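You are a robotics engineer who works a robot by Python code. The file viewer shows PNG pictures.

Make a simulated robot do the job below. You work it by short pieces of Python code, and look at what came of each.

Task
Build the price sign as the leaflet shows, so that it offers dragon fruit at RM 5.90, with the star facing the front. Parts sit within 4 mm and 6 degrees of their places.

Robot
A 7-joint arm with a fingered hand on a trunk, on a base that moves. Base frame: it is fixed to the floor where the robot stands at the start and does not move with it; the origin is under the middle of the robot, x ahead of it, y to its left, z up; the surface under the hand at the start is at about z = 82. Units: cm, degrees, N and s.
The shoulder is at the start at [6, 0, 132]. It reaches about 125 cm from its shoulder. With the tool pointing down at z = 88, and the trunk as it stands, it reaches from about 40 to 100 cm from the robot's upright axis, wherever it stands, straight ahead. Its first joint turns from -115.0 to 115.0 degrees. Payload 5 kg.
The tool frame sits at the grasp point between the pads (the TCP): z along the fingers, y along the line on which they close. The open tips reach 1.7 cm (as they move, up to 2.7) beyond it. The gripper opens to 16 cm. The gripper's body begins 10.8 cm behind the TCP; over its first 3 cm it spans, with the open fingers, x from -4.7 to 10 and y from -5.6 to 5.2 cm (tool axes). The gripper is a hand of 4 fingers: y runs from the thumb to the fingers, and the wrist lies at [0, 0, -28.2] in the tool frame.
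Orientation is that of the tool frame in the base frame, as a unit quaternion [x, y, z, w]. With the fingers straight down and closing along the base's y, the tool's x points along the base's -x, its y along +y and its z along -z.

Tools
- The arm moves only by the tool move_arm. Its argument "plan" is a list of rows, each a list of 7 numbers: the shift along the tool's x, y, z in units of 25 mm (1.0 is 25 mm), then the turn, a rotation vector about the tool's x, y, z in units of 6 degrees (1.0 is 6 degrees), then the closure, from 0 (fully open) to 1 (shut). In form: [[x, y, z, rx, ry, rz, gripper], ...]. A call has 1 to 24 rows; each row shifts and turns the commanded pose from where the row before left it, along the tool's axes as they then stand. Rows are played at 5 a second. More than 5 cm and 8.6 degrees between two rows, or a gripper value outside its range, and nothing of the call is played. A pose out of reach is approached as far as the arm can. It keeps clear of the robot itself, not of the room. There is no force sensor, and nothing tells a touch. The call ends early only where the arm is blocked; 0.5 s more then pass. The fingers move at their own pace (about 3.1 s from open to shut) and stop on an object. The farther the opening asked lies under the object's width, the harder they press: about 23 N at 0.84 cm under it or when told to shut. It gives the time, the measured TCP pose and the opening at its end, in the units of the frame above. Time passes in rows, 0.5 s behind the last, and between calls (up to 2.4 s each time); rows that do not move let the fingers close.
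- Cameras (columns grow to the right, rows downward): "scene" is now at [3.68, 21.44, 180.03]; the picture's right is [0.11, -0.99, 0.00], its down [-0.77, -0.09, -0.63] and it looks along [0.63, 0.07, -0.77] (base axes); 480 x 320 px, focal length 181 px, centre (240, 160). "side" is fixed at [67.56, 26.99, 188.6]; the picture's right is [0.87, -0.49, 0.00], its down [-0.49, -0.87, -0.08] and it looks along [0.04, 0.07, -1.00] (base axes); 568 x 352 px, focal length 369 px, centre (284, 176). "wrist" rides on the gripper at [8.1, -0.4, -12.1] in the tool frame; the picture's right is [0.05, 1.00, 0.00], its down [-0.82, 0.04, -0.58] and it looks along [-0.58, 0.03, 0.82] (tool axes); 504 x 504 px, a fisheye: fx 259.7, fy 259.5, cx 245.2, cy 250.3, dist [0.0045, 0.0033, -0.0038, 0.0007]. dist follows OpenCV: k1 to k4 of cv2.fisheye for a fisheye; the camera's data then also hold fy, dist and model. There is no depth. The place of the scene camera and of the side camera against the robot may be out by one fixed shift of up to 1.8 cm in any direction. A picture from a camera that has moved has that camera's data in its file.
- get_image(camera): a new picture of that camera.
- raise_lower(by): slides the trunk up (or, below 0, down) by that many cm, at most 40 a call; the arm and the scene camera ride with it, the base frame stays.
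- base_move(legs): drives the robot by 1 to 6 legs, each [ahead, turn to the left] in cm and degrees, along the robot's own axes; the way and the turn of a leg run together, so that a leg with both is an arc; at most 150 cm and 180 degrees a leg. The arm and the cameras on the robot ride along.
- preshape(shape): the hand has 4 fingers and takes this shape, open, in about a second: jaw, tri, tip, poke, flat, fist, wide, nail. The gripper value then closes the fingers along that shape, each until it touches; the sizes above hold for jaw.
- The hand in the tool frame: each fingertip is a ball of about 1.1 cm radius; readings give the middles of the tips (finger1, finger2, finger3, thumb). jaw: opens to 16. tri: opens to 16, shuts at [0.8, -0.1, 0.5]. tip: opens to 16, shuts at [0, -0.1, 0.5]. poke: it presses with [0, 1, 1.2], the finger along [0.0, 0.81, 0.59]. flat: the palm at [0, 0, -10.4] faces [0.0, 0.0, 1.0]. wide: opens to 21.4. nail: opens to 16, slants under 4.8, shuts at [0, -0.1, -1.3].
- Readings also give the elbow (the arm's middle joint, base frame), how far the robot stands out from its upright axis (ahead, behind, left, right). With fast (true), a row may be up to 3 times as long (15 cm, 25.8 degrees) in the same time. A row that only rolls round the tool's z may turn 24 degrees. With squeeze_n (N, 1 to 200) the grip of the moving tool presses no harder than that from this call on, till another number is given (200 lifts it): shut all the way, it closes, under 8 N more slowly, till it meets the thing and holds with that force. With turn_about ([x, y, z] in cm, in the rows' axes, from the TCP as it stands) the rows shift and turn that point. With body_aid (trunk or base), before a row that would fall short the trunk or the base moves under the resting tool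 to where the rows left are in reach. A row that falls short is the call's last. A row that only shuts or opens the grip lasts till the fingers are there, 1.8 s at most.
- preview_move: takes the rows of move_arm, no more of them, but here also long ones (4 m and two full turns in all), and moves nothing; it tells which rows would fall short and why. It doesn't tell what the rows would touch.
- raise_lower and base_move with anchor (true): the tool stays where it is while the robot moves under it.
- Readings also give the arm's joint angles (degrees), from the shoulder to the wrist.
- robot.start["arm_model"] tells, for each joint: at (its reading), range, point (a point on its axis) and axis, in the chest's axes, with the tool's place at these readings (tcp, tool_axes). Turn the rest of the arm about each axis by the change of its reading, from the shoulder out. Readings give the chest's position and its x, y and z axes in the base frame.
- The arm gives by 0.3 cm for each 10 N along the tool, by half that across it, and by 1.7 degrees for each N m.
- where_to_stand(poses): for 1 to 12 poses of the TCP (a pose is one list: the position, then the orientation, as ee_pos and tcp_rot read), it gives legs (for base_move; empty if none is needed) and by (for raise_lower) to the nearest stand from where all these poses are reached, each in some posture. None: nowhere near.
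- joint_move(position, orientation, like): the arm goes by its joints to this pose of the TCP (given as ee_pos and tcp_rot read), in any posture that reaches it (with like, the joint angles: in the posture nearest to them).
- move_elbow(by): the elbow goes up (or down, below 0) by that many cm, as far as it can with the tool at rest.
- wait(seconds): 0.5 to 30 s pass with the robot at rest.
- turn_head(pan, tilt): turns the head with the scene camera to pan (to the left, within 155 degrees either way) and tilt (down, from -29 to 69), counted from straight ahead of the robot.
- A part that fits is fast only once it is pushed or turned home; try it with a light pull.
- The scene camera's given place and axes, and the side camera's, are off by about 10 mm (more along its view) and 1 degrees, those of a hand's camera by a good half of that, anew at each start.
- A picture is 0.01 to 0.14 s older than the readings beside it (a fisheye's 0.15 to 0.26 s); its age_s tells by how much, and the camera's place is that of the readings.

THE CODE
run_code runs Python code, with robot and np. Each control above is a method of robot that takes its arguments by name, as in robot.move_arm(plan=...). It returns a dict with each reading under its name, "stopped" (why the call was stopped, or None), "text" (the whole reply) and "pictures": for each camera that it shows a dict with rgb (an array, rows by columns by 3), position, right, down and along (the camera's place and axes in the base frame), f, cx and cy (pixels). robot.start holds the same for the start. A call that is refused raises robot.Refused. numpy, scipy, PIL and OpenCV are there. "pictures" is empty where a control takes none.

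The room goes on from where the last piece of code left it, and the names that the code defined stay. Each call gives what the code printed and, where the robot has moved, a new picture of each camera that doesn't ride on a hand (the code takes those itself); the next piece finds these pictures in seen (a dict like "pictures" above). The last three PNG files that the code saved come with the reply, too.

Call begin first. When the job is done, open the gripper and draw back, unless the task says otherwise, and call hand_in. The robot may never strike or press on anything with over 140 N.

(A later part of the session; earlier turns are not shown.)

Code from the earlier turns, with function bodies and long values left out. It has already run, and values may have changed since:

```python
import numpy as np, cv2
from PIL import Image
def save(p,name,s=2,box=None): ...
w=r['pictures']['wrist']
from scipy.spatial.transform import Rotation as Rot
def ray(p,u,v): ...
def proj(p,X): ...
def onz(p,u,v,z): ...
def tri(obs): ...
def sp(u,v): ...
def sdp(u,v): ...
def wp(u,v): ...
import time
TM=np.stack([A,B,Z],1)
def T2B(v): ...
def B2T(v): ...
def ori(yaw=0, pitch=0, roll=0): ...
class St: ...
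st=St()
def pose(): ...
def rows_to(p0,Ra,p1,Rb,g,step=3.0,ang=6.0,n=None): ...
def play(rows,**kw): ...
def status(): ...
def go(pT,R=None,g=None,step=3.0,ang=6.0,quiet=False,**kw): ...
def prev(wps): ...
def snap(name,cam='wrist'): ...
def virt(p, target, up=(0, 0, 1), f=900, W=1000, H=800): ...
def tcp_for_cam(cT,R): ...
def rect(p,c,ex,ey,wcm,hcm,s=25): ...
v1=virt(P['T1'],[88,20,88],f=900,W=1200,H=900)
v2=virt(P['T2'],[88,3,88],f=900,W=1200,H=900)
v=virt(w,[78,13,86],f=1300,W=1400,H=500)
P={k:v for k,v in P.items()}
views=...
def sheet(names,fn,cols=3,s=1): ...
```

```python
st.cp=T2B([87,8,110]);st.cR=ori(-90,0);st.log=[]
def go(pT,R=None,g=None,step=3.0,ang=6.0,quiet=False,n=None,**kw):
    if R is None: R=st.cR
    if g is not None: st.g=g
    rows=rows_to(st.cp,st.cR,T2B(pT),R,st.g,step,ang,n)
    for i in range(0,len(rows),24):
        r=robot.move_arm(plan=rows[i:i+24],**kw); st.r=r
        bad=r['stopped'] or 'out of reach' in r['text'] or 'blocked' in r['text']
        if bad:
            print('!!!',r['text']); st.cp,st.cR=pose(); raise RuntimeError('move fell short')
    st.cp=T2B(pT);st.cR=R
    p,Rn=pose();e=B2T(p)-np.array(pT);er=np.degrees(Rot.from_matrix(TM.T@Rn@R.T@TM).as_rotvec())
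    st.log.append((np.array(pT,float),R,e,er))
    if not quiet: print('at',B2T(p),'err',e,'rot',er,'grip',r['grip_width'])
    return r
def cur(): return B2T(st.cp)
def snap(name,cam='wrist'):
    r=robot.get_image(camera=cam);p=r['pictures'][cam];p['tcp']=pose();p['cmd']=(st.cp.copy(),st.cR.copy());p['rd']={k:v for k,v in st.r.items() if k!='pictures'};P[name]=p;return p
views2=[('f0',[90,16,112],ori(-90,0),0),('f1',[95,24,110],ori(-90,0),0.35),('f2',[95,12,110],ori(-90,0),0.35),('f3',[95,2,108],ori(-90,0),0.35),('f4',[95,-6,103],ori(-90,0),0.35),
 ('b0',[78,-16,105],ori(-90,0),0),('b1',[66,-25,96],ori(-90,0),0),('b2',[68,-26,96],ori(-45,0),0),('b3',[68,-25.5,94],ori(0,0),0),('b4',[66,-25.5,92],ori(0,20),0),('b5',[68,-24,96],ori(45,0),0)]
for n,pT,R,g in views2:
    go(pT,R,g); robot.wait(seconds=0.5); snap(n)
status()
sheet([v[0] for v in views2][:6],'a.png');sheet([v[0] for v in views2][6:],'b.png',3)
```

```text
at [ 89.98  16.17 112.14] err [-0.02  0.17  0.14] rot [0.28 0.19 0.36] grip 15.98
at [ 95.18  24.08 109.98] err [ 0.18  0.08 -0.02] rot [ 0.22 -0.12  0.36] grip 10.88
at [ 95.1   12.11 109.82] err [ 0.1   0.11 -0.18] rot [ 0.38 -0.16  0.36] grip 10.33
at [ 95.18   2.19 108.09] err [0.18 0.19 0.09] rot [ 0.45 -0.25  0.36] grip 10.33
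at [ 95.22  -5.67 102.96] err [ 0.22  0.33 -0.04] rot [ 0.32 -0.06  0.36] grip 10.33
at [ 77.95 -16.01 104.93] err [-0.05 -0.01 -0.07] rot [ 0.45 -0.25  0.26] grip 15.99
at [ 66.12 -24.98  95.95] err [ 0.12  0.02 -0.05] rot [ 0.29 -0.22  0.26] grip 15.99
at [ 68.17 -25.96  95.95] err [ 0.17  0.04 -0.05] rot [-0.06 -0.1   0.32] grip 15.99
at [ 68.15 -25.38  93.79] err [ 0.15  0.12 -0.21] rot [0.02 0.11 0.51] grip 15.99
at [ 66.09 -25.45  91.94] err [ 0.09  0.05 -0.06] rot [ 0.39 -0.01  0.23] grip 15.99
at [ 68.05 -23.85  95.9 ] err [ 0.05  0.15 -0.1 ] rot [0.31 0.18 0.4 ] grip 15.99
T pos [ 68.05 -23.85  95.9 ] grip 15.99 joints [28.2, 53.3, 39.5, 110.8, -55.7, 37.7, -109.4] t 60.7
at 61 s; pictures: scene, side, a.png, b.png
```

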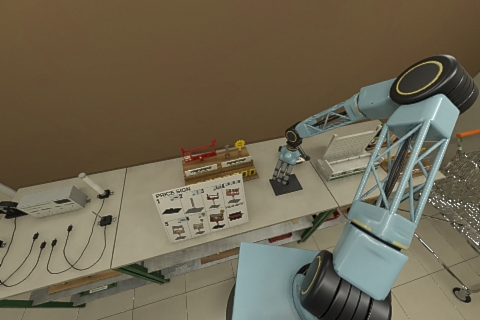

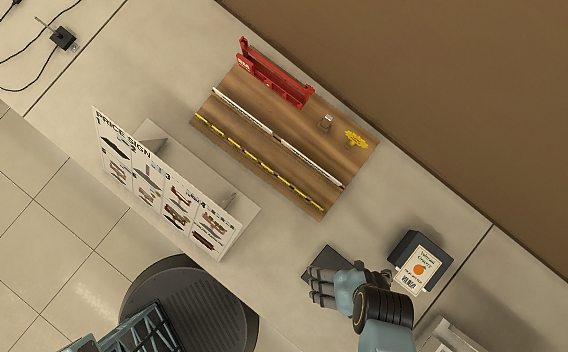

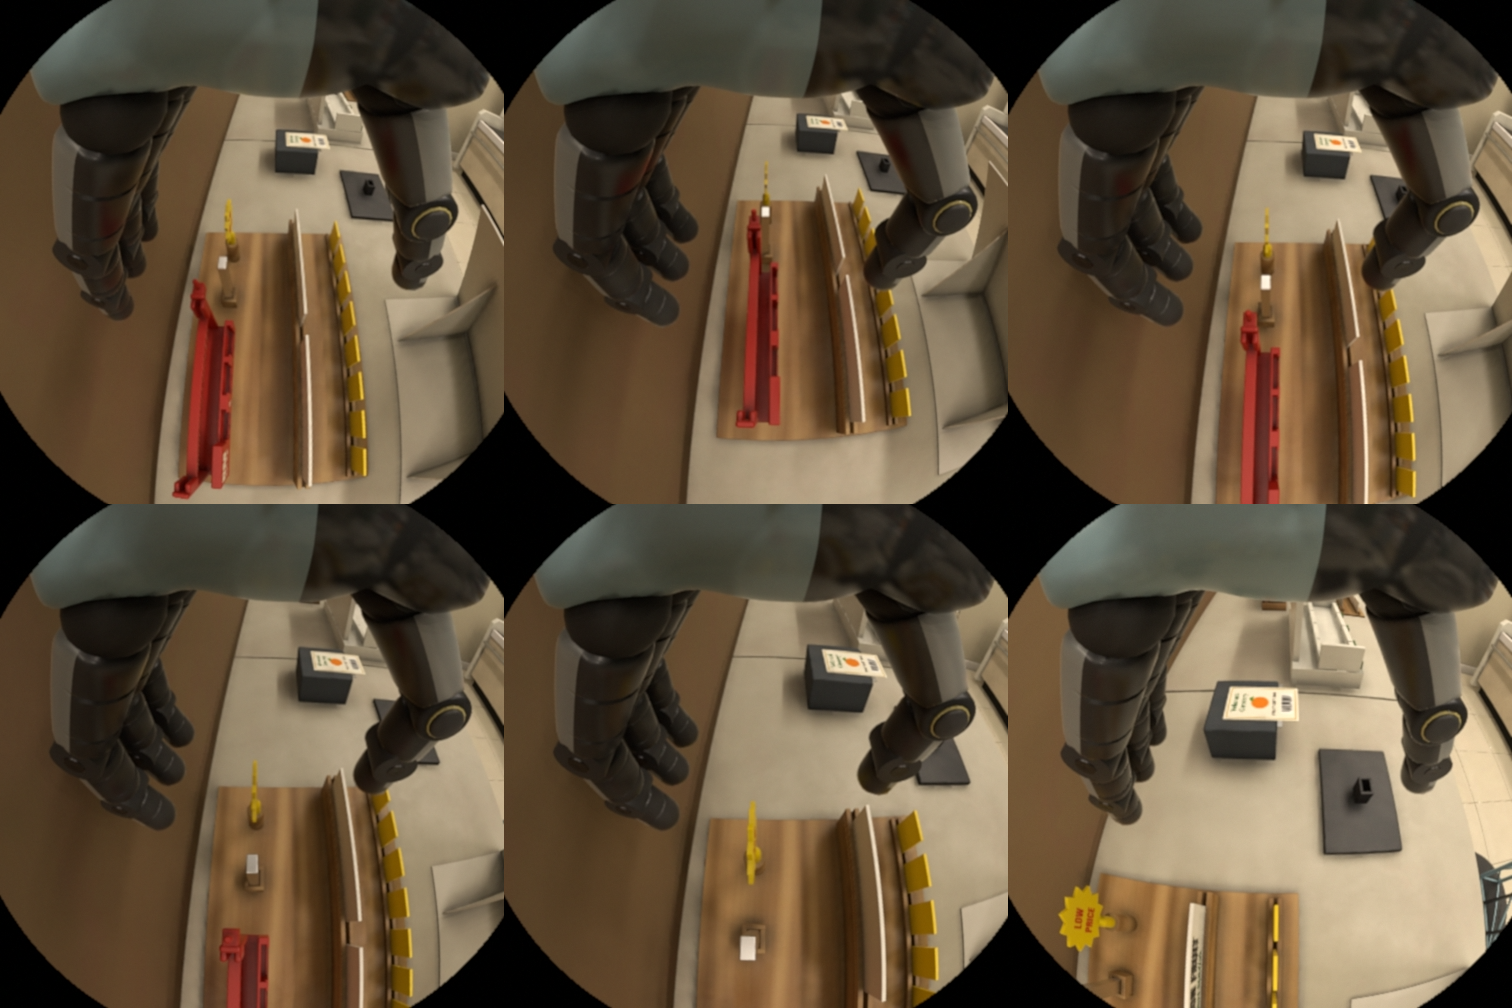

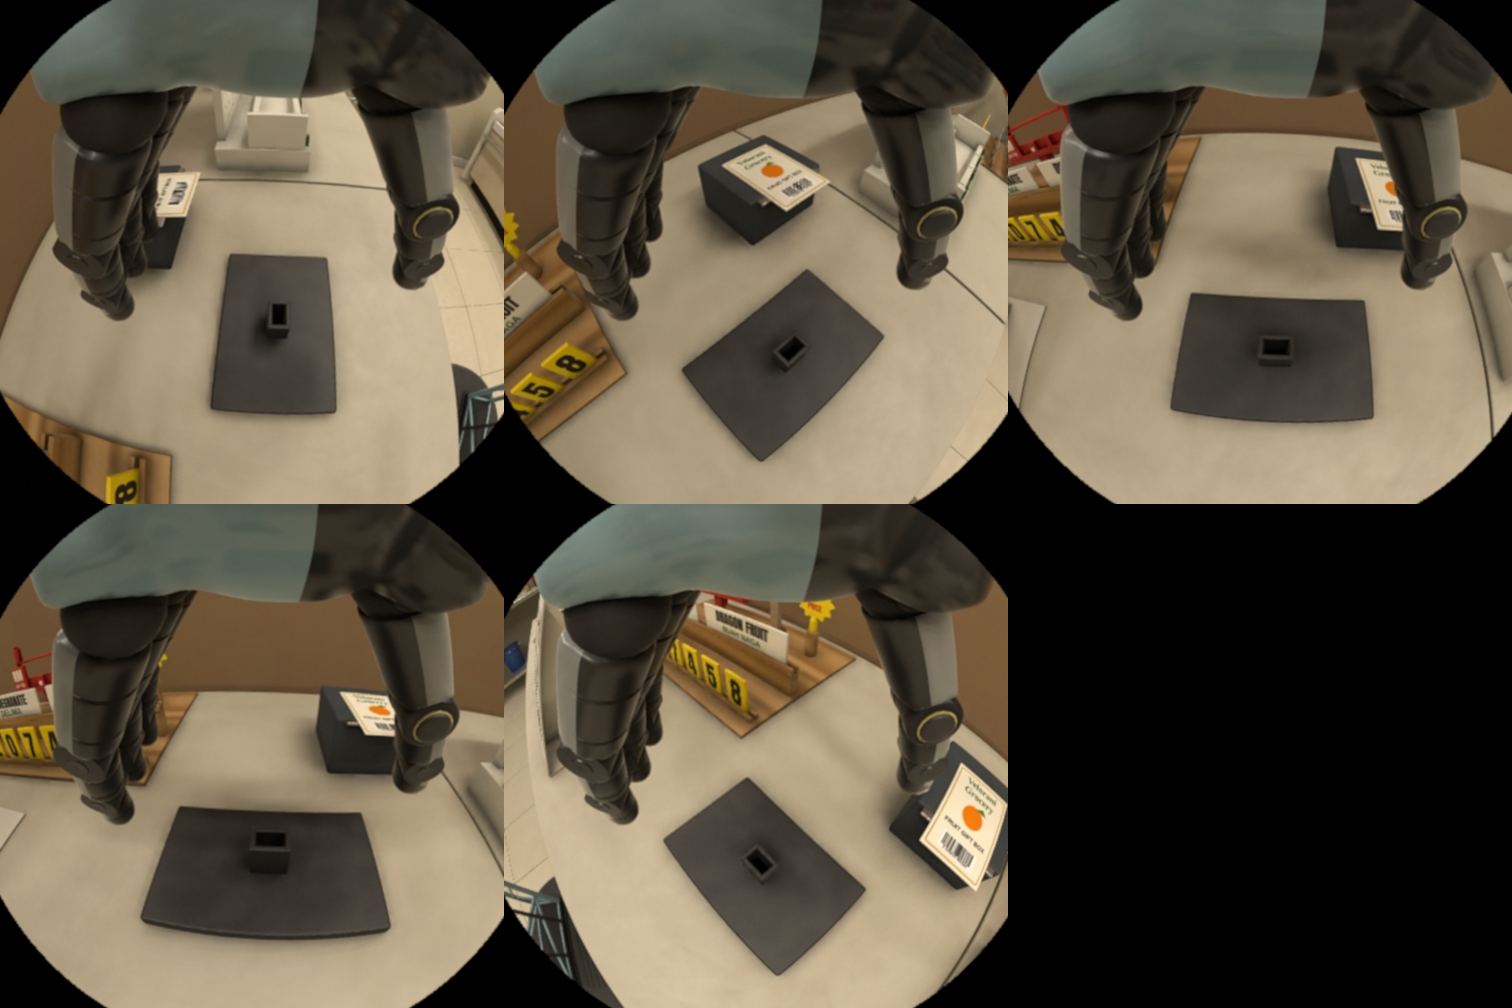

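```python
def gam(im,g=0.75):
    return (255*(np.clip(im,0,255)/255.)**g).astype(np.uint8)
def show(v,fn,g=0.8): Image.fromarray(gam(v['rgb'],g)).save(fn)
V={}
V['c1']=virt(P['c1'],[96,21,96],f=1400,W=1400,H=900);show(V['c1'],'a.png')
V['f2']=virt(P['f2'],[96,18,94],up=(1,0,0),f=1400,W=1400,H=600);show(V['f2'],'b.png')
V['f0']=virt(P['f0'],[96,21,94],up=(1,0,0),f=1400,W=1500,H=700);show(V['f0'],'c.png')
```

```text
at 61 s; pictures: a.png, b.png, c.png
```

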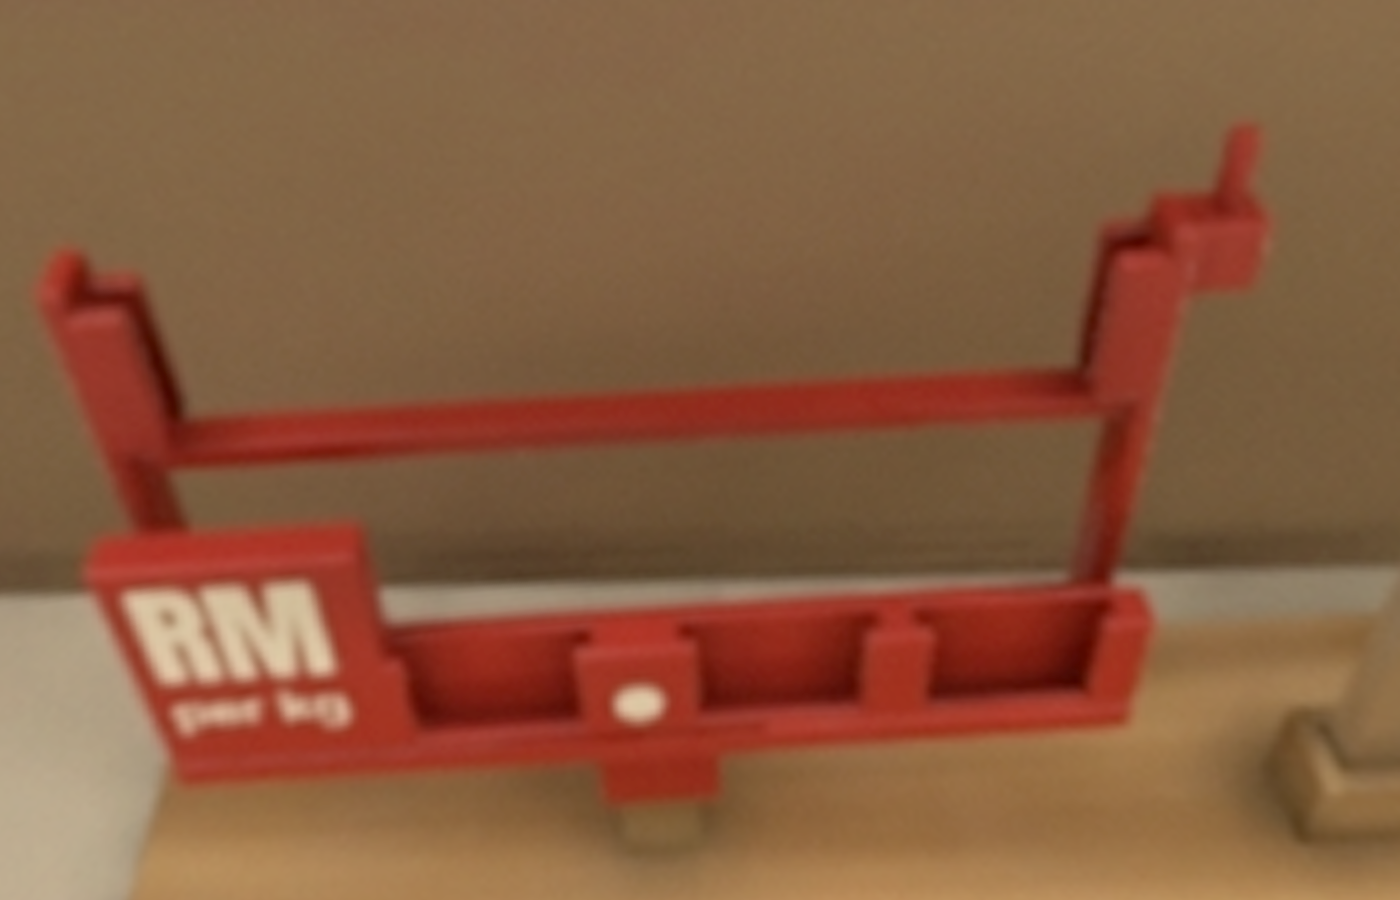

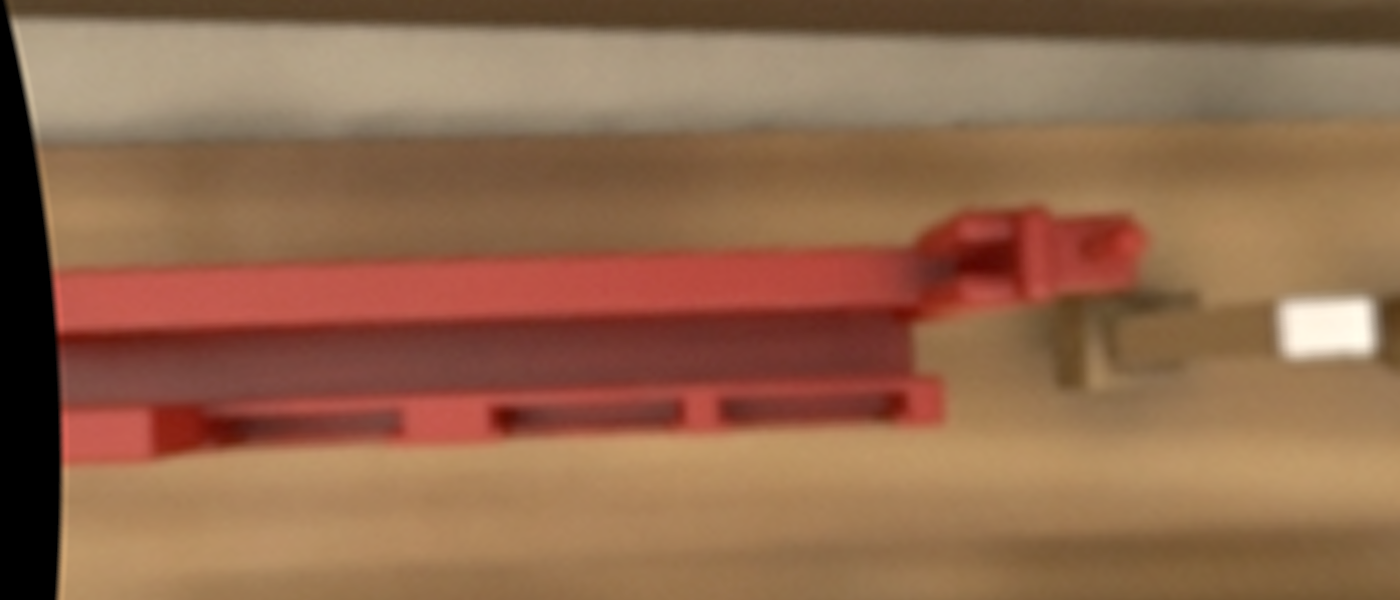

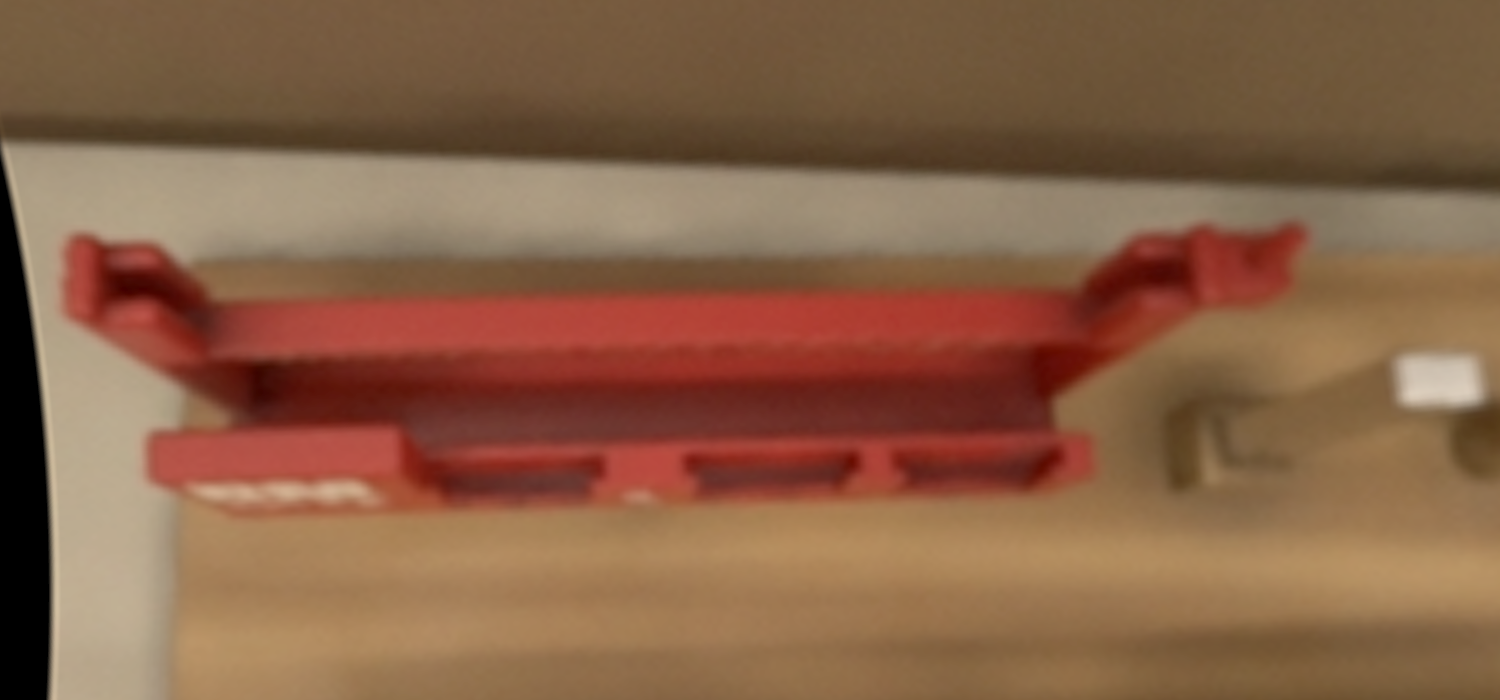

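```python
def F(n,x,y): return (P[n],503-x,503-y)
def tt(name,obs):
    X,e=tri(obs);print(name,B2T(X),e);return B2T(X)
tt('base++',[F('b1',211,408),F('b3',183,294),F('b2',179,370),F('b5',244,274)])
tt('base+-',[F('b1',230,254),F('b3',356,301),F('b2',303,270),F('b5',361,385)])
tt('base--',[F('b1',327,257),F('b3',365,417),F('b2',380,336),F('b5',274,470)])
tt('base-+',[F('b1',335,411),F('b3',164,408),F('b2',258,460),F('b5',160,336)])
tt('sock',[F('b1',278,314),F('b3',268,346),F('b2',287,348),F('b5',255,356),F('b4',269,335)])
tt('DF L',[F('c2',176,422),F('c3',197,352),F('c9',280,372)])
tt('DF R',[F('c2',398,418),F('c3',380,350),F('c9',281,238)])
tt('PG L',[F('c1',131,438),F('c0',176,412),F('c8',289,410)])
tt('PG R',[F('c1',352,448),F('c0',349,412),F('c8',286,270)])
tt('dig R',[F('c3',381,425),F('c9',327,250),F('c6',415,370)])
tt('dig L',[F('c3',38,391),F('c0',168,481),F('c8',343,408)])
tt('tray -+',[F('c3',52,412),F('c8',353,423)])
tt('tray --',[F('c3',378,446),F('c4',212,471),F('c5',199,424),F('b1',172,455),F('b5',239,233)])
tt('tray +-',[F('c3',351,270),F('c4',320,305),F('c5',370,326),F('c9',181,259),F('b5',352,153)])
tt('post top',[(V['f2'],1327,327),(V['f0'],1439,380),F('c2',255,327),F('c3',261,253),F('f4',244,444)])
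tt('star c',[F('c2',333,328),F('c3',333,260),F('c4',268,258),F('b0',73,414)])
tt('pin',[(V['f2'],1130,238),(V['f0'],1295,236),(V['c1'],1245,130)])
tt('dot',[(V['f0'],640,497),(V['c1'],639,704),F('c2',107,345),F('c6',140,371)])
tt('RM TL front',[(V['f0'],150,474),(V['c1'],85,577)])
tt('RM TR front',[(V['f0'],403,472),(V['c1'],360,560),(V['f2'],153,458)])
tt('body TR front',[(V['f0'],1095,470),(V['c1'],1152,617),(V['f2'],943,420)])
tt('left post top',[(V['f0'],82,275),(V['c1'],60,275)])
```

```text
base++ [ 70.8  -17.23  81.84] [0.65, 0.25, 0.46, 0.75]
base+- [ 70.56 -34.92  82.71] [0.6, 0.27, 0.41, 0.73]
base-- [ 59.05 -34.8   83.08] [0.76, 0.3, 0.41, 0.84]
base-+ [ 58.98 -17.39  82.4 ] [0.75, 0.32, 0.45, 0.73]
sock [ 64.89 -26.16  86.22] [0.68, 0.21, 0.38, 0.64, 0.28]
DF L [84.67 10.62 91.56] [0.64, 0.27, 0.86]
DF R [84.68 -8.19 92.94] [0.55, 0.42, 0.97]
PG L [83.75 32.97 91.85] [0.66, 0.39, 0.99]
PG R [84.16 13.99 92.91] [0.5, 0.44, 0.94]
dig R [76.86 -8.99 89.49] [0.5, 0.97, 0.54]
dig L [75.57 33.32 87.92] [0.03, 0.37, 0.36]
tray -+ [72.27 35.91 81.33] [0.69, 0.69]
tray -- [ 74.75 -11.78  81.7 ] [0.79, 0.26, 0.87, 1.15, 0.46]
tray +- [103.39 -10.82  81.99] [0.63, 0.23, 0.54, 1.23, 0.28]
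post top [95.63  4.64 94.4 ] [0.37, 0.37, 0.56, 0.54, 0.39]
star c [96.21 -4.46 93.76] [0.36, 0.15, 0.57, 0.7]
pin [ 96.42  12.28 102.47] [0.12, 0.2, 0.31]
dot [93.59 22.51 90.56] [0.97, 0.46, 0.44, 0.29]
RM TL front [92.99 32.51 95.92] [0.53, 0.53]
RM TR front [92.99 27.73 96.29] [0.39, 0.67, 0.29]
body TR front [93.48 12.8  93.69] [0.29, 0.42, 0.15]
left post top [ 95.8   32.45 100.46] [0.54, 0.54]
at 61 s; pictures: none, as the robot has not moved
```

```python
from scipy.optimize import least_squares
def camR(p): 
    M=np.stack([p['right'],p['down'],p['along']],1); U,_,Vt=np.linalg.svd(M); return U@Vt
Rm0=Rot.from_matrix([p['tcp'][1].T@camR(p) for p in P.values()]).mean().as_matrix()
tm0=np.mean([p['tcp'][1].T@(p['position']-p['tcp'][0]) for p in P.values()],0)
print(Rm0,tm0, np.std([p['tcp'][1].T@(p['position']-p['tcp'][0]) for p in P.values()],0))
def prep(p):
    if 'Rt' not in p:
        p['raw']=(np.array(p['position']),camR(p)); p['Rt']=camR(p)@Rm0.T; p['pt']=p['raw'][0]-p['Rt']@tm0
    return p
for p in P.values(): prep(p)
HE=np.zeros(6)
def cam(p,he=None,d=None,tool=None):
    he=HE if he is None else he
    pt,Rt=(p['pt'],p['Rt']) if tool is None else tool
    if d is None: d=p.get('d')
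    if d is not None and tool is None: pt=pt+d[:3];Rt=Rot.from_rotvec(np.radians(d[3:])).as_matrix()@Rt
    Rc=Rt@Rot.from_rotvec(np.radians(he[3:])).as_matrix()@Rm0
    q=dict(p);q.update(position=pt+Rt@(tm0+he[:3]),right=Rc[:,0],down=Rc[:,1],along=Rc[:,2]);return q
def vv(n,u,v):
    o,d=ray(V[n],u,v);uv=proj(P[n],o+20*d);return (n,uv[0],uv[1])
def G(n,x,y): return (n,503-x,503-y)
pts={'base++':[G('b1',211,408),G('b3',183,294),G('b2',179,370),G('b5',244,274)],
'base+-':[G('b1',230,254),G('b3',356,301),G('b2',303,270),G('b5',361,385)],
'base--':[G('b1',327,257),G('b3',365,417),G('b2',380,336),G('b5',274,470)],
'base-+':[G('b1',335,411),G('b3',164,408),G('b2',258,460),G('b5',160,336)],
'sock':[G('b1',278,314),G('b3',268,346),G('b2',287,348),G('b5',255,356),G('b4',269,335)],
'DF L':[G('c2',176,422),G('c3',197,352),G('c9',280,372)],'DF R':[G('c2',398,418),G('c3',380,350),G('c9',281,238)],
'PG L':[G('c1',131,438),G('c0',176,412),G('c8',289,410)],'PG R':[G('c1',352,448),G('c0',349,412),G('c8',286,270)],
'dig R':[G('c3',381,425),G('c9',327,250),G('c6',415,370)],'dig L':[G('c3',38,391),G('c0',168,481),G('c8',343,408)],
'tray -+':[G('c3',52,412),G('c8',353,423)],'tray --':[G('c3',378,446),G('c4',212,471),G('c5',199,424),G('b1',172,455),G('b5',239,233)],
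'tray +-':[G('c3',351,270),G('c4',320,305),G('c5',370,326),G('c9',181,259),G('b5',352,153)],
'post top':[vv('f2',1327,327),vv('f0',1439,380),G('c2',255,327),G('c3',261,253),G('f4',244,444)],
'star c':[G('c2',333,328),G('c3',333,260),G('c4',268,258),G('b0',73,414)],
'pin':[vv('f2',1130,238),vv('f0',1295,236),vv('c1',1245,130)],'dot':[vv('f0',640,497),vv('c1',639,704),G('c2',107,345),G('c6',140,371)],
'RM TL front':[vv('f0',150,474),vv('c1',85,577)],'RM TR front':[vv('f0',403,472),vv('c1',360,560),vv('f2',153,458)],
'body TR front':[vv('f0',1095,470),vv('c1',1152,617),vv('f2',943,420)],'left post top':[vv('f0',82,275),vv('c1',60,275)]}
def res(he):
    C={n:cam(P[n],he) for n in P};out=[]
    for k,obs in pts.items():
        X,_=tri([(C[n],u,v) for n,u,v in obs])
        for n,u,v in obs: out+=list(proj(C[n],X)-[u,v])
    return np.r_[out,he/1.0]
s=least_squares(res,np.zeros(6),loss='soft_l1');HE=s.x;print(HE,np.std(s.fun))
for k,obs in pts.items():
    X,e=tri([(cam(P[n]),u,v) for n,u,v in obs]);print(k,B2T(X),e)
```

```text
[[ 0.05 -0.81 -0.58]
 [ 1.    0.04  0.03]
 [ 0.   -0.58  0.82]] [  8.14  -0.44 -12.08] [0.1  0.09 0.09]
[ 0.35  0.55 -0.51 -0.54 -0.79  0.23] 0.8837687397389308
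base++ [ 70.91 -16.85  82.89] [0.07, 0.17, 0.13, 0.11]
base+- [ 70.77 -34.54  83.18] [0.12, 0.06, 0.07, 0.02]
base-- [ 59.2  -34.29  83.69] [0.09, 0.09, 0.07, 0.15]
base-+ [ 59.22 -16.96  83.14] [0.04, 0.11, 0.09, 0.06]
sock [ 65.05 -25.69  86.42] [0.1, 0.13, 0.04, 0.05, 0.11]
DF L [84.92 11.16 91.86] [0.12, 0.11, 0.02]
DF R [85.09 -8.33 92.46] [0.15, 0.05, 0.17]
PG L [83.96 33.56 92.09] [0.17, 0.11, 0.09]
PG R [84.5  14.13 92.55] [0.06, 0.04, 0.09]
dig R [77.17 -8.91 89.33] [0.07, 0.3, 0.33]
dig L [75.92 33.68 88.94] [0.29, 0.18, 0.47]
tray -+ [73.06 35.86 82.81] [0.14, 0.14]
tray -- [ 74.6  -11.23  82.38] [0.31, 0.22, 0.36, 0.19, 0.2]
tray +- [103.3  -10.31  82.75] [0.33, 0.28, 0.14, 0.3, 0.22]
post top [96.22  4.9  94.79] [0.09, 0.22, 0.32, 0.13, 0.15]
star c [96.69 -3.98 93.87] [0.16, 0.23, 0.05, 0.07]
pin [ 97.3   12.1  102.34] [0.06, 0.07, 0.02]
dot [93.93 23.14 90.97] [0.04, 0.03, 0.14, 0.14]
RM TL front [93.81 33.33 95.38] [0.05, 0.05]
RM TR front [93.82 28.23 95.68] [0.06, 0.06, 0.09]
body TR front [94.37 12.53 92.91] [0.09, 0.06, 0.06]
left post top [ 96.67  33.24 100.25] [0.01, 0.01]
at 61 s; pictures: none, as the robot has not moved
```

```python
from scipy.ndimage import map_coordinates, gaussian_filter
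# hand mask from the variance over the pictures
def handmask(names):
    S=np.stack([np.asarray(P[n]['rgb']).astype(float).mean(2) for n in names])
    m=(np.percentile(S,85,axis=0)<95)|(S.std(0)<9)
    m=cv2.morphologyEx(m.astype(np.uint8),cv2.MORPH_OPEN,np.ones((5,5),np.uint8))
    return m
def polymask(polys):
    m=np.zeros((504,504),np.uint8)
    for pl in polys: cv2.fillPoly(m,[np.array([[503-x,503-y] for x,y in pl],np.int32)],1)
    u,v=np.meshgrid(np.arange(504),np.arange(504)); m[np.hypot(u-245.2,v-250.3)>280]=1
    m[:3]=1;m[-3:]=1;m[:,:3]=1;m[:,-3:]=1
    return m
M_open=polymask([[(0,0),(504,0),(504,105),(452,115),(463,220),(448,272),(425,296),(393,290),(386,220),(352,108),(200,98),(164,175),(164,240),(150,275),(138,315),(118,326),(76,305),(46,255),(46,130),(20,80)]])
M_35=polymask([[(0,0),(504,0),(504,105),(462,115),(476,220),(440,272),(385,298),(354,280),(400,205),(352,108),(200,98),(178,165),(200,225),(190,275),(182,315),(160,332),(90,305),(44,255),(44,130),(20,80)]])
for n,p in P.items(): p['mask']=M_35 if n in('f1','f2','f3','f4') else M_open
def eul(yaw=0,lean=0,roll=0):
    # table-frame rotation: yaw about z, lean>0 top goes to +A, roll>0 top goes to -B
    return Rot.from_euler('ZYX',[yaw,lean,roll],degrees=True).as_matrix()
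def box(o,R,a0,a1,b0,b1,z0,z1,kind='box'):
    lo=np.minimum([a0,b0,z0],[a1,b1,z1]);hi=np.maximum([a0,b0,z0],[a1,b1,z1])
    return (np.asarray(o,float)+R@((lo+hi)/2),R,(hi-lo)/2,kind)
EDG=[(ax,s1,s2) for ax in range(3) for s1 in(-1,1) for s2 in(-1,1)]
def occluded(o,X,boxes,eps=0.03):
    occ=np.zeros(len(X),bool)
    for c,R,h,kind in boxes:
        if kind in('hole','ghost'): continue
        ol=(o-c)@R;D=(X-o)@R;D=np.where(abs(D)<1e-9,1e-9,D);hh=h-eps
        t1=(-hh-ol)/D;t2=(hh-ol)/D
        tn=np.minimum(t1,t2).max(1);tf=np.maximum(t1,t2).min(1)
        occ|=(tn<tf)&(tn<1)&(tf>0)
    return occ
def inside(X,boxes,eps):
    cnt=np.zeros(len(X),int)
    for c,R,h,kind in boxes:
        if kind in('hole','ghost'): continue
        cnt+=(abs((X-c)@R)<h+eps).all(1)
    return cnt
def samples(boxes,q,ds=0.25,smooth=True):
    o=B2T(q['position']);BI=[];L=[];T=[];E=[]
    for i,(c,R,h,kind) in enumerate(boxes):
        if kind=='occ': continue
        for j,(ax,s1,s2) in enumerate(EDG):
            i1,i2=[k for k in range(3) if k!=ax]
            if kind in('hole','ghost') and not(ax!=2 and s2==1): continue
            n=int(min(40,max(2,2*h[ax]/ds)));l=np.zeros((n,3));l[:,ax]=(np.arange(n)+.5)/n*2-1;l[:,i1]=s1;l[:,i2]=s2
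            BI+=[i]*n;L.append(l);T+=[ax]*n;E+=[i*12+j]*n
    BI=np.array(BI);L=np.vstack(L);T=np.array(T);E=np.array(E)
    X=pos(boxes,BI,L);Rs=np.array([b[1] for b in boxes])[BI];tv=Rs[np.arange(len(T)),:,T]
    ok=~occluded(o,X,boxes)
    if smooth:
        # drop seams between flush boxes: count filled quadrants round the edge
        i1=np.array([1,0,0])[T];i2=np.array([2,2,1])[T];e1=Rs[np.arange(len(T)),:,i1];e2=Rs[np.arange(len(T)),:,i2]
        f=sum((inside(X+0.02*(a*e1+b*e2),boxes,0)>0).astype(int) for a in(-1,1) for b in(-1,1))
        hole=np.array([b[3] in('hole','ghost') for b in boxes])[BI]
        ok&=((f==1)|(f==3)|hole)
    return BI[ok],L[ok],tv[ok],E[ok],X[ok]
def pos(boxes,BI,L):
    C=np.array([b[0] for b in boxes])[BI];R=np.array([b[1] for b in boxes])[BI];H=np.array([b[2] for b in boxes])[BI]
    return C+np.einsum('nij,nj->ni',R,L*H)
def pj(q,XT): return proj(q,np.asarray(XT)@TM.T)
def measure(boxes,q,win=2.5,thr=6,sep=2.5,ds=0.25):
    BI,L,tv,E,X=samples(boxes,q,ds)
    uv=pj(q,X);t=pj(q,X+0.01*tv)-uv;t/=np.linalg.norm(t,axis=1)[:,None]+1e-12;nr=np.stack([-t[:,1],t[:,0]],1)
    H,W=q['rgb'].shape[:2]
    ok=(uv[:,0]>4)&(uv[:,0]<W-5)&(uv[:,1]>4)&(uv[:,1]<H-5)
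    ui=np.clip(np.round(uv).astype(int),0,[W-1,H-1])
    if 'mask' in q: ok&=q['mask'][ui[:,1],ui[:,0]]==0
    if sep>0:
        from scipy.spatial import cKDTree
        tr=cKDTree(uv)
        for i,j in tr.query_pairs(7):
            if E[i]!=E[j] and abs(t[i]@t[j])>0.8 and abs((uv[j]-uv[i])@nr[i])<sep and np.linalg.norm(X[i]-X[j])>0.03 and abs((uv[j]-uv[i])@nr[i])>0.25: ok[i]=ok[j]=False
    BI,L,uv,nr,t=BI[ok],L[ok],uv[ok],nr[ok],t[ok]
    if len(BI)==0: return None
    s=np.arange(-win-0.5,win+0.51,0.25);im=np.asarray(q['rgb']).astype(float);pr=0
    for k in(-0.8,0,0.8):
        g=uv[:,None]+s[None,:,None]*nr[:,None]+k*t[:,None]
        pr=pr+np.stack([map_coordinates(im[...,c],[g[...,1],g[...,0]],order=3,mode='nearest') for c in range(3)],-1)/3
    gr=np.linalg.norm(pr[:,4:]-pr[:,:-4],axis=2);sm=s[2:-2]
    k=gr.argmax(1);ok=(k>0)&(k<len(sm)-1);kk=np.clip(k,1,len(sm)-2);ii=np.arange(len(k))
    y0,y1,y2=gr[ii,kk-1],gr[ii,kk],gr[ii,kk+1];off=sm[kk]+0.25*0.5*(y0-y2)/np.minimum(y0-2*y1+y2,-1e-6)
    ok&=y1>thr
    return dict(BI=BI[ok],L=L[ok],uv=(uv+off[:,None]*nr)[ok],nr=nr[ok],w=np.minimum(y1[ok]/25,1))
def overlay(boxes,q,target,up=(0,0,1),f=1200,W=700,H=500,col=(0,255,255),g=0.8):
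    v=virt(q,target,up,f,W,H);im=gam(v['rgb'],g).copy()
    BI,L,tv,E,X=samples(boxes,q,0.08)
    for u in pj(v,X):
        if abs(u).max()<5000: cv2.circle(im,(int(round(u[0]*8)),int(round(u[1]*8))),6,col,-1,cv2.LINE_AA,3)
    return im
def grid(ims,fn,cols=2):
    ims=list(ims)
    while len(ims)%cols: ims.append(np.zeros_like(ims[0]))
    Image.fromarray(np.vstack([np.hstack(ims[i:i+cols]) for i in range(0,len(ims),cols)])).save(fn)
I3=np.eye(3)
def m_base(x):
    o=[x['ba'],x['bb'],x['bz']];R=eul(x['byaw'])
    return [box(o,R,-x['bd']/2,x['bd']/2,-x['bw']/2,x['bw']/2,-x['bt'],0),box(o,R,-x['sd']/2,x['sd']/2,-x['sw']/2,x['sw']/2,0,x['sh']),
            box(o,R,-x['hd']/2,x['hd']/2,-x['hw']/2,x['hw']/2,0,x['sh'],'hole')]
def m_head(x,k):
    return [box([x[k+'a'],x[k+'b'],x[k+'z']],eul(x[k+'yaw'],x[k+'lean'],x.get(k+'roll',0)),-x['ht']/2,x['ht']/2,-x['hwid']/2,x['hwid']/2,-x['hh'],0)]
def m_dig(x,k):
    return [box([x[k+'a'],x[k+'b'],x[k+'z']],eul(x[k+'yaw'],x[k+'lean'],x.get(k+'roll',0)),-x['dt']/2,x['dt']/2,-x['dw']/2,x['dw']/2,-x['dh'],0)]
def m_post(x):
    return [box([x['pa'],x['pb'],x['pz']],eul(x['pyaw'],x['plean'],x['proll']),-x['pd']/2,x['pd']/2,-x['pw']/2,x['pw']/2,-x['ph'],0)]
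def m_tray(x):
    o=[x['ta'],x['tb'],x['tz']];R=eul(x['tyaw'])
    return [box(o,R,-x['td']/2,x['td']/2,-x['tw']/2,x['tw']/2,-x['tt'],0),box(o,R,-12.9,-11,-22.5,22.5,0,2.3,'occ'),box(o,R,-4.7,-2.6,-22.5,22.5,0,6,'occ'),box(o,R,6.8,9.4,-9,-6,0,2.5,'occ')]
X0=dict(ba=65.03,bb=-25.68,bz=83.2,byaw=0,bd=11.7,bw=17.6,bt=0.9,sd=2.0,sw=2.7,sh=3.2,hd=1.3,hw=2.0,
 ta=88.2,tb=12.5,tz=82.6,tyaw=1.8,td=28.8,tw=47,tt=0.4,ht=0.35,hwid=19.4,hh=5.5,dt=0.4,dw=4.0,dh=6,
 DFa=85,DFb=1.4,DFz=92.3,DFyaw=1.5,DFlean=0,PGa=84.25,PGb=23.85,PGz=92.3,PGyaw=1.5,PGlean=0,
 pa=96.2,pb=4.9,pz=94.8,pyaw=1.5,plean=0,proll=0,pd=1.15,pw=1.8,ph=12)
DG='39207458'
for i,k in enumerate(DG): X0.update({'d'+k+'a':76+1.2*i/7,'d'+k+'b':31.7-38.6*i/7,'d'+k+'z':89.1,'d'+k+'yaw':1.8,'d'+k+'lean':0})
def m_all(x): return m_base(x)+m_tray(x)+m_head(x,'DF')+m_head(x,'PG')+sum([m_dig(x,'d'+k) for k in DG],[])+m_post(x)
bx=m_all(X0)
grid([overlay(bx,cam(P['b4']),[65,-25.7,84],f=600),overlay(bx,cam(P['b5']),[82,0,86],f=900),overlay(bx,cam(P['c3']),[84,3,88],f=600),overlay(bx,cam(P['f4']),[86,1,88],up=(1,0,0),f=500)],'a.png')
```

```text
at 61 s; pictures: a.png
```

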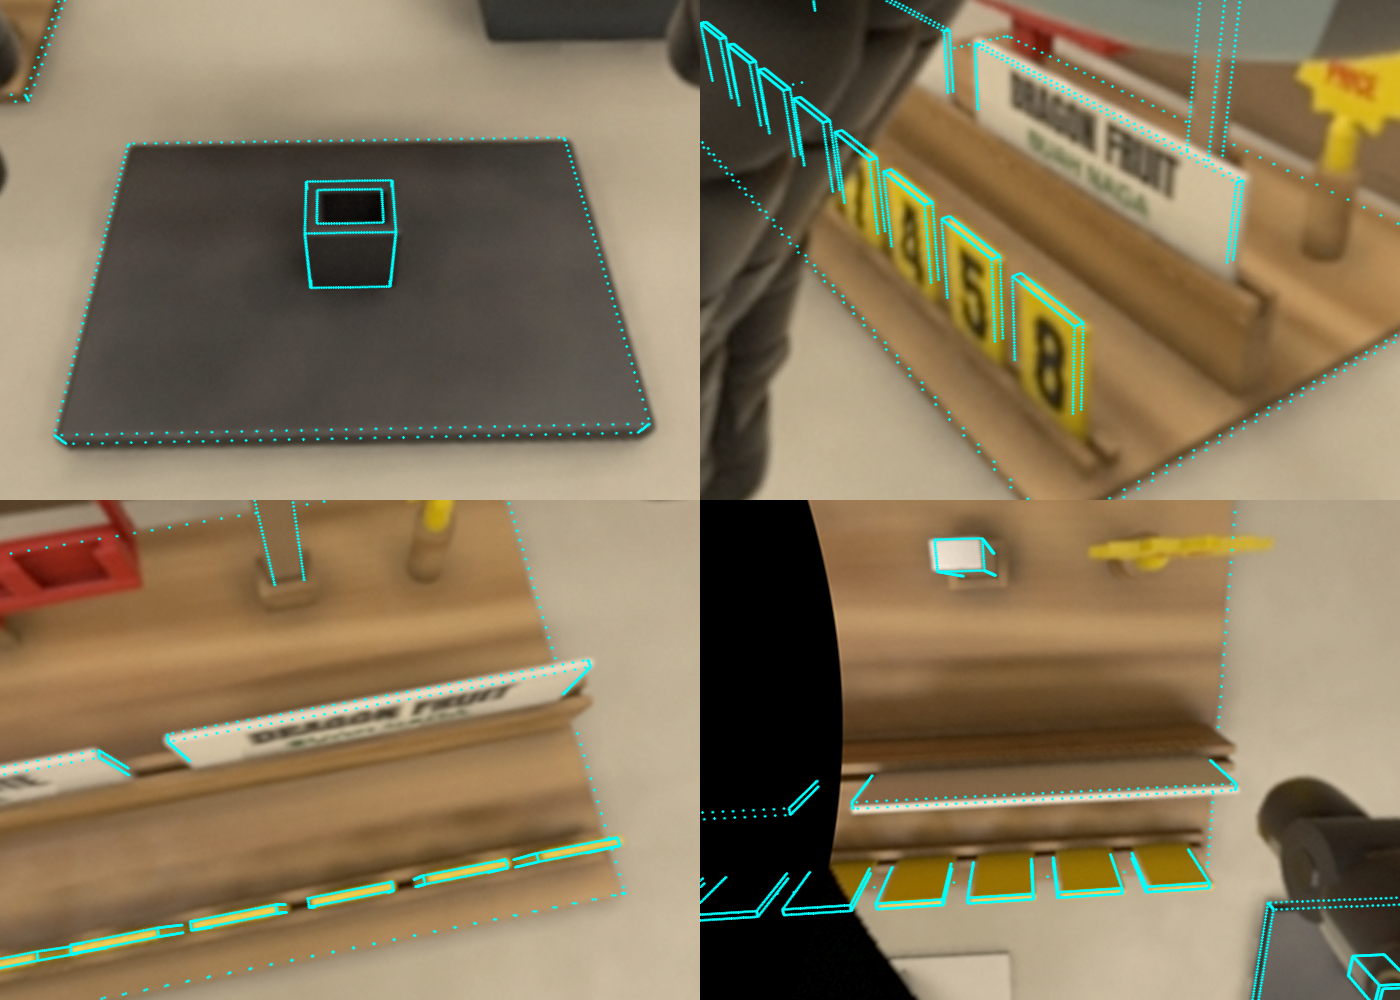

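```python
def silh(boxes,o,BI,L,E):
    C=np.array([b[0] for b in boxes])[BI];R=np.array([b[1] for b in boxes])[BI];H=np.array([b[2] for b in boxes])[BI]
    ol=np.einsum('nji,nj->ni',R,o-C);face=(ol*np.sign(L)>H)&(abs(L)==1)
    return face.sum(1)==1
def measure(boxes,q,win=2.5,thr=6,sep=3.0,ds=0.25,creases=True):
    BI,L,tv,E,X=samples(boxes,q,ds)
    si=silh(boxes,B2T(q['position']),BI,L,E)|np.array([b[3] in('hole','ghost') for b in boxes])[BI]
    uv=pj(q,X);t=pj(q,X+0.01*tv)-uv;ln=np.linalg.norm(t,axis=1);t/=ln[:,None]+1e-12;nr=np.stack([-t[:,1],t[:,0]],1)
    H,W=q['rgb'].shape[:2]
    ok=(uv[:,0]>4)&(uv[:,0]<W-5)&(uv[:,1]>4)&(uv[:,1]<H-5)
    ui=np.clip(np.round(uv).astype(int),0,[W-1,H-1])
    if 'mask' in q: ok&=q['mask'][ui[:,1],ui[:,0]]==0
    if not creases: ok&=si
    from scipy.spatial import cKDTree
    pr=cKDTree(uv).query_pairs(7,output_type='ndarray');i,j=pr.T
    dn=abs(((uv[j]-uv[i])*nr[i]).sum(1));bad=(E[i]!=E[j])&(abs((t[i]*t[j]).sum(1))>0.8)&(dn<sep)&(dn>0.25)
    i,j=i[bad],j[bad]
    ok[i[~si[i]|si[j]]]=False;ok[j[~si[j]|si[i]]]=False
    BI,L,uv,nr,t,ln=BI[ok],L[ok],uv[ok],nr[ok],t[ok],ln[ok]
    if len(BI)==0: return None
    s=np.arange(-win-0.5,win+0.51,0.25);pr=0
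    if 'spl' not in q['cache']:
        from scipy.ndimage import spline_filter
        q['cache']['spl']=[spline_filter(np.asarray(q['rgb'])[...,c].astype(float)) for c in range(3)]
    for k in(-0.8,0,0.8):
        g=uv[:,None]+s[None,:,None]*nr[:,None]+k*t[:,None]
        pr=pr+np.stack([map_coordinates(q['cache']['spl'][c],[g[...,1],g[...,0]],order=3,mode='nearest',prefilter=False) for c in range(3)],-1)/3
    gr=np.linalg.norm(pr[:,4:]-pr[:,:-4],axis=2);sm=s[2:-2]
    k=gr.argmax(1);ok=(k>0)&(k<len(sm)-1);kk=np.clip(k,1,len(sm)-2);ii=np.arange(len(k))
    y0,y1,y2=gr[ii,kk-1],gr[ii,kk],gr[ii,kk+1];off=sm[kk]+0.25*0.5*(y0-y2)/np.minimum(y0-2*y1+y2,-1e-6)
    ok&=y1>thr
    wl=np.sqrt(np.minimum(ln*100*ds/3,1))
    return dict(BI=BI[ok],L=L[ok],uv=(uv+off[:,None]*nr)[ok],nr=nr[ok],w=(np.minimum(y1/25,1)*wl)[ok])
for p in P.values(): p['cache']={};p['d']=np.zeros(6)
def fit(model,x,free,names,he=False,poses=True,wins=(3,2.5,2,1.5,1.5),prior=None,sig=1.0,ps=(0.08,0.15),perpic=False,verbose=True,**kw):
    # model(x) or model(x,q): boxes. free: names of x. prior: {name:sigma} about the start value
    global HE
    x=dict(x);x0=dict(x);prior=prior or {}
    nf=len(free);nh=6 if he else 0;N=nf+nh+(6*len(names) if poses else 0)
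    for win in wins:
        def MB(xx): 
            if perpic: return {n:model(xx,P[n]) for n in names}
            b=model(xx);return {n:b for n in names}
        bx=MB(x);ms={n:measure(bx[n],cam(P[n]),win,**kw) for n in names}
        for it in range(2):
            bx=MB(x);bxd=[MB({**x,k:x[k]+1e-3}) for k in free]
            Hh=np.zeros((N,N));g=np.zeros(N);allr=[]
            for ni,n in enumerate(names):
                m=ms[n];p=P[n]
                if m is None or len(m['BI'])==0: continue
                q=cam(p);X=pos(bx[n],m['BI'],m['L'])
                fr=lambda q,X:((pj(q,X)-m['uv'])*m['nr']).sum(1)
                r=fr(q,X);J=np.zeros((len(r),N))
                for k in range(nf): J[:,k]=(fr(q,pos(bxd[k][n],m['BI'],m['L']))-r)/1e-3
                for k in range(nh): J[:,nf+k]=(fr(cam(p,he=HE+1e-3*np.eye(6)[k]),X)-r)/1e-3
                if poses:
                    for k in range(6): J[:,nf+nh+6*ni+k]=(fr(cam(p,d=p['d']+1e-3*np.eye(6)[k]),X)-r)/1e-3
                wt=m['w']**2/(1+(r/(0.3*win))**2)/sig**2
                Hh+=J.T@(J*wt[:,None]);g+=J.T@(wt*r);allr.append(r)
            for k,nm in enumerate(free):
                s=prior.get(nm,3.0);Hh[k,k]+=1/s**2;g[k]+=(x[nm]-x0[nm])/s**2
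            for k in range(nh): Hh[nf+k,nf+k]+=1;g[nf+k]+=HE[k]
            if poses:
                for ni,n in enumerate(names):
                    for k in range(6):
                        s=ps[k//3];i=nf+nh+6*ni+k;Hh[i,i]+=1/s**2;g[i]+=P[n]['d'][k]/s**2
            dx=-np.linalg.solve(Hh,g)
            for k,nm in enumerate(free): x[nm]+=dx[k]
            if he: HE=HE+dx[nf:nf+6]
            if poses:
                for ni,n in enumerate(names): P[n]['d']=P[n]['d']+dx[nf+nh+6*ni:nf+nh+6*ni+6]
    r=np.concatenate(allr);sd_=np.sqrt(np.diag(np.linalg.inv(Hh)))
    if verbose:
        print('n',len(r),'med|r|',round(float(np.median(abs(r))),2))
        print(' '.join(f'{k}={x[k]:.2f}({sd_[i]:.2f})' for i,k in enumerate(free)))
        if he: print('HE',HE,sd_[nf:nf+6])
    return x
names=list(P)
t=time.time()
free=[k for k in X0 if k not in('hh','dh','ph','tt')]
X1=fit(m_all,X0,free,names,he=True,wins=(4,3,2.5,2,1.5,1.5),prior=dict(bt=0.2,ht=0.1,dt=0.1))
print(time.time()-t)
for n in names: print(n,B2T(P[n]['d'][:3]),B2T(P[n]['d'][3:]))
```

```text
n 11449 med|r| 0.23
ba=65.03(0.04) bb=-25.69(0.04) bz=83.14(0.14) byaw=-0.24(0.08) bd=11.88(0.03) bw=17.87(0.04) bt=0.76(0.05) sd=1.90(0.03) sw=2.72(0.04) sh=3.44(0.03) hd=1.25(0.02) hw=2.04(0.03) ta=88.11(0.04) tb=12.63(0.04) tz=82.65(0.13) tyaw=1.93(0.08) td=29.11(0.04) tw=47.20(0.05) ht=0.18(0.02) hwid=19.67(0.04) dt=0.23(0.02) dw=3.96(0.02) DFa=85.21(0.03) DFb=1.22(0.03) DFz=92.41(0.13) DFyaw=1.83(0.09) DFlean=3.82(0.62) PGa=84.46(0.04) PGb=23.82(0.04) PGz=92.42(0.13) PGyaw=1.97(0.09) PGlean=3.77(0.66) pa=96.33(0.04) pb=4.89(0.04) pz=94.83(0.13) pyaw=1.12(0.95) plean=-0.73(0.35) proll=-0.48(0.28) pd=1.10(0.03) pw=1.97(0.03) d3a=76.17(0.06) d3b=31.84(0.06) d3z=89.02(0.15) d3yaw=2.58(1.06) d3lean=1.92(1.36) d9a=76.37(0.05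) d9b=26.26(0.05) d9z=89.02(0.14) d9yaw=2.41(0.82) d9lean=2.43(1.22) d2a=76.56(0.04) d2b=20.63(0.05) d2z=89.02(0.14) d2yaw=1.86(0.77) d2lean=2.13(1.20) d0a=76.74(0.04) d0b=15.04(0.04) d0z=89.01(0.14) d0yaw=1.40(0.71) d0lean=3.43(0.82) d7a=76.91(0.04) d7b=9.45(0.04) d7z=89.00(0.13) d7yaw=2.06(0.66) d7lean=2.67(0.78) d4a=77.09(0.04) d4b=3.87(0.04) d4z=88.99(0.13) d4yaw=2.05(0.70) d4lean=1.99(0.87) d5a=77.26(0.03) d5b=-1.75(0.04) d5z=88.99(0.13) d5yaw=1.81(0.71) d5lean=3.58(0.86) d8a=77.43(0.03) d8b=-7.34(0.04) d8z=88.99(0.13) d8yaw=1.97(0.63) d8lean=2.88(0.73)
HE [ 0.09  0.65 -0.56 -0.32 -0.34  0.24] [0.04 0.04 0.13 0.05 0.05 0.06]
16.05586051940918
L1 [ 0.01 -0.04  0.01] [-0.06 -0.03 -0.08]
L2 [0.03 0.04 0.04] [-0.03 -0.09  0.14]
T1 [-0.12 -0.05  0.17] [-0.12  0.17 -0.1 ]
T2 [ 0.1   0.37 -0.07] [ 0.26 -0.11  0.09]
c0 [ 0.04 -0.01  0.05] [ 0.03 -0.04 -0.13]
c1 [-0.07 -0.   -0.04] [0.05 0.07 0.03]
c2 [-0.02 -0.02 -0.07] [ 0.01  0.03 -0.08]
c3 [ 0.08 -0.1  -0.06] [-0.11 -0.08 -0.09]
c4 [ 0.04 -0.06 -0.05] [-0.07 -0.07  0.1 ]
c5 [-0.03 -0.12  0.04] [-0.11  0.08  0.12]
c6 [-0.01  0.05 -0.05] [ 0.07  0.01 -0.04]
c7 [ 0.05 -0.01  0.02] [-0.04 -0.04 -0.  ]
c8 [-0.06 -0.04  0.02] [-0.05 -0.06  0.08]
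c9 [-0.01 -0.06  0.08] [-0.1  -0.06  0.11]
f0 [-0.05  0.04 -0.01] [0.04 0.01 0.06]
f1 [ 0.01 -0.01  0.01] [-0.06 -0.08  0.05]
f2 [ 0.06  0.01 -0.03] [ 0.08 -0.07  0.15]
f3 [-0.07  0.05  0.09] [0.04 0.13 0.03]
f4 [ 0.06 -0.06  0.01] [-0.06 -0.06 -0.02]
b0 [-0.06 -0.03 -0.02] [-0.06  0.02  0.03]
b1 [-0.02  0.04 -0.14] [0.03 0.01 0.03]
b2 [-0.    0.02 -0.03] [ 0.04 -0.01 -0.11]
b3 [-0.05 -0.12 -0.  ] [-0.08  0.02 -0.13]
b4 [ 0.06  0.12 -0.01] [-0.06  0.03 -0.12]
b5 [ 0.03 -0.    0.03] [-0.03  0.05 -0.13]
at 61 s; pictures: none, as the robot has not moved
```

```python
def ortho(q,c,ex,ey,wcm,hcm,s=50,g=0.8,tick=1.0,enh=False):
    # plane view; ex, ey table unit vectors; tick labels are offsets from c along ex, ey
    c=np.array(c,float);ex=np.array(ex,float);ey=np.array(ey,float)
    im=gam(rect(q,c,ex,ey,wcm,hcm,s),g).copy();H,W=im.shape[:2]
    if enh:
        f=im.astype(float);im=np.clip(f+1.5*(f-cv2.GaussianBlur(f,(0,0),s*0.12)),0,255).astype(np.uint8)
    for k in np.arange(-int(wcm/2),int(wcm/2)+.01,tick):
        u=int(W/2+k*s);cv2.line(im,(u,0),(u,8),(0,255,255),1);cv2.putText(im,f'{k:g}',(u-8,22),0,0.4,(0,255,255),1)
    for k in np.arange(-int(hcm/2),int(hcm/2)+.01,tick):
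        v=int(H/2+k*s);cv2.line(im,(0,v),(8,v),(0,255,255),1);cv2.putText(im,f'{k:g}',(10,v+4),0,0.4,(0,255,255),1)
    return im
for k in ['pin','dot','RM TL front','RM TR front','body TR front','left post top','star c']:
    X,e=tri([(cam(P[n]),u,v) for n,u,v in pts[k]]);print(k,B2T(X),e)
Rf=eul(1.9)
grid([ortho(cam(P['c1']),[94,23,95],-Rf[:,1],[0,0,-1],28,18,50,enh=True)],'a.png',1)
grid([ortho(cam(P['c1']),[96.4,23.08,95],-Rf[:,1],[0,0,-1],28,18,50,enh=True)],'b.png',1)
grid([ortho(cam(P[n]),[95.5,23.05,z],-Rf[:,1],-Rf[:,0],28,6,50,enh=True) for n,z in(('f2',92.9),('f0',92.9),('f2',96.3),('f2',100))],'c.png',1)
```

```text
pin [ 97.33  12.07 102.29] [0.01, 0.03, 0.02]
dot [93.92 23.15 90.87] [0.12, 0.03, 0.07, 0.13]
RM TL front [93.75 33.35 95.38] [0.01, 0.01]
RM TR front [93.8  28.26 95.63] [0.01, 0.08, 0.08]
body TR front [94.37 12.52 92.8 ] [0.02, 0.02, 0.0]
left post top [ 96.64  33.25 100.21] [0.02, 0.02]
star c [96.71 -4.06 93.82] [0.15, 0.15, 0.06, 0.09]
at 61 s; pictures: a.png, b.png, c.png
```

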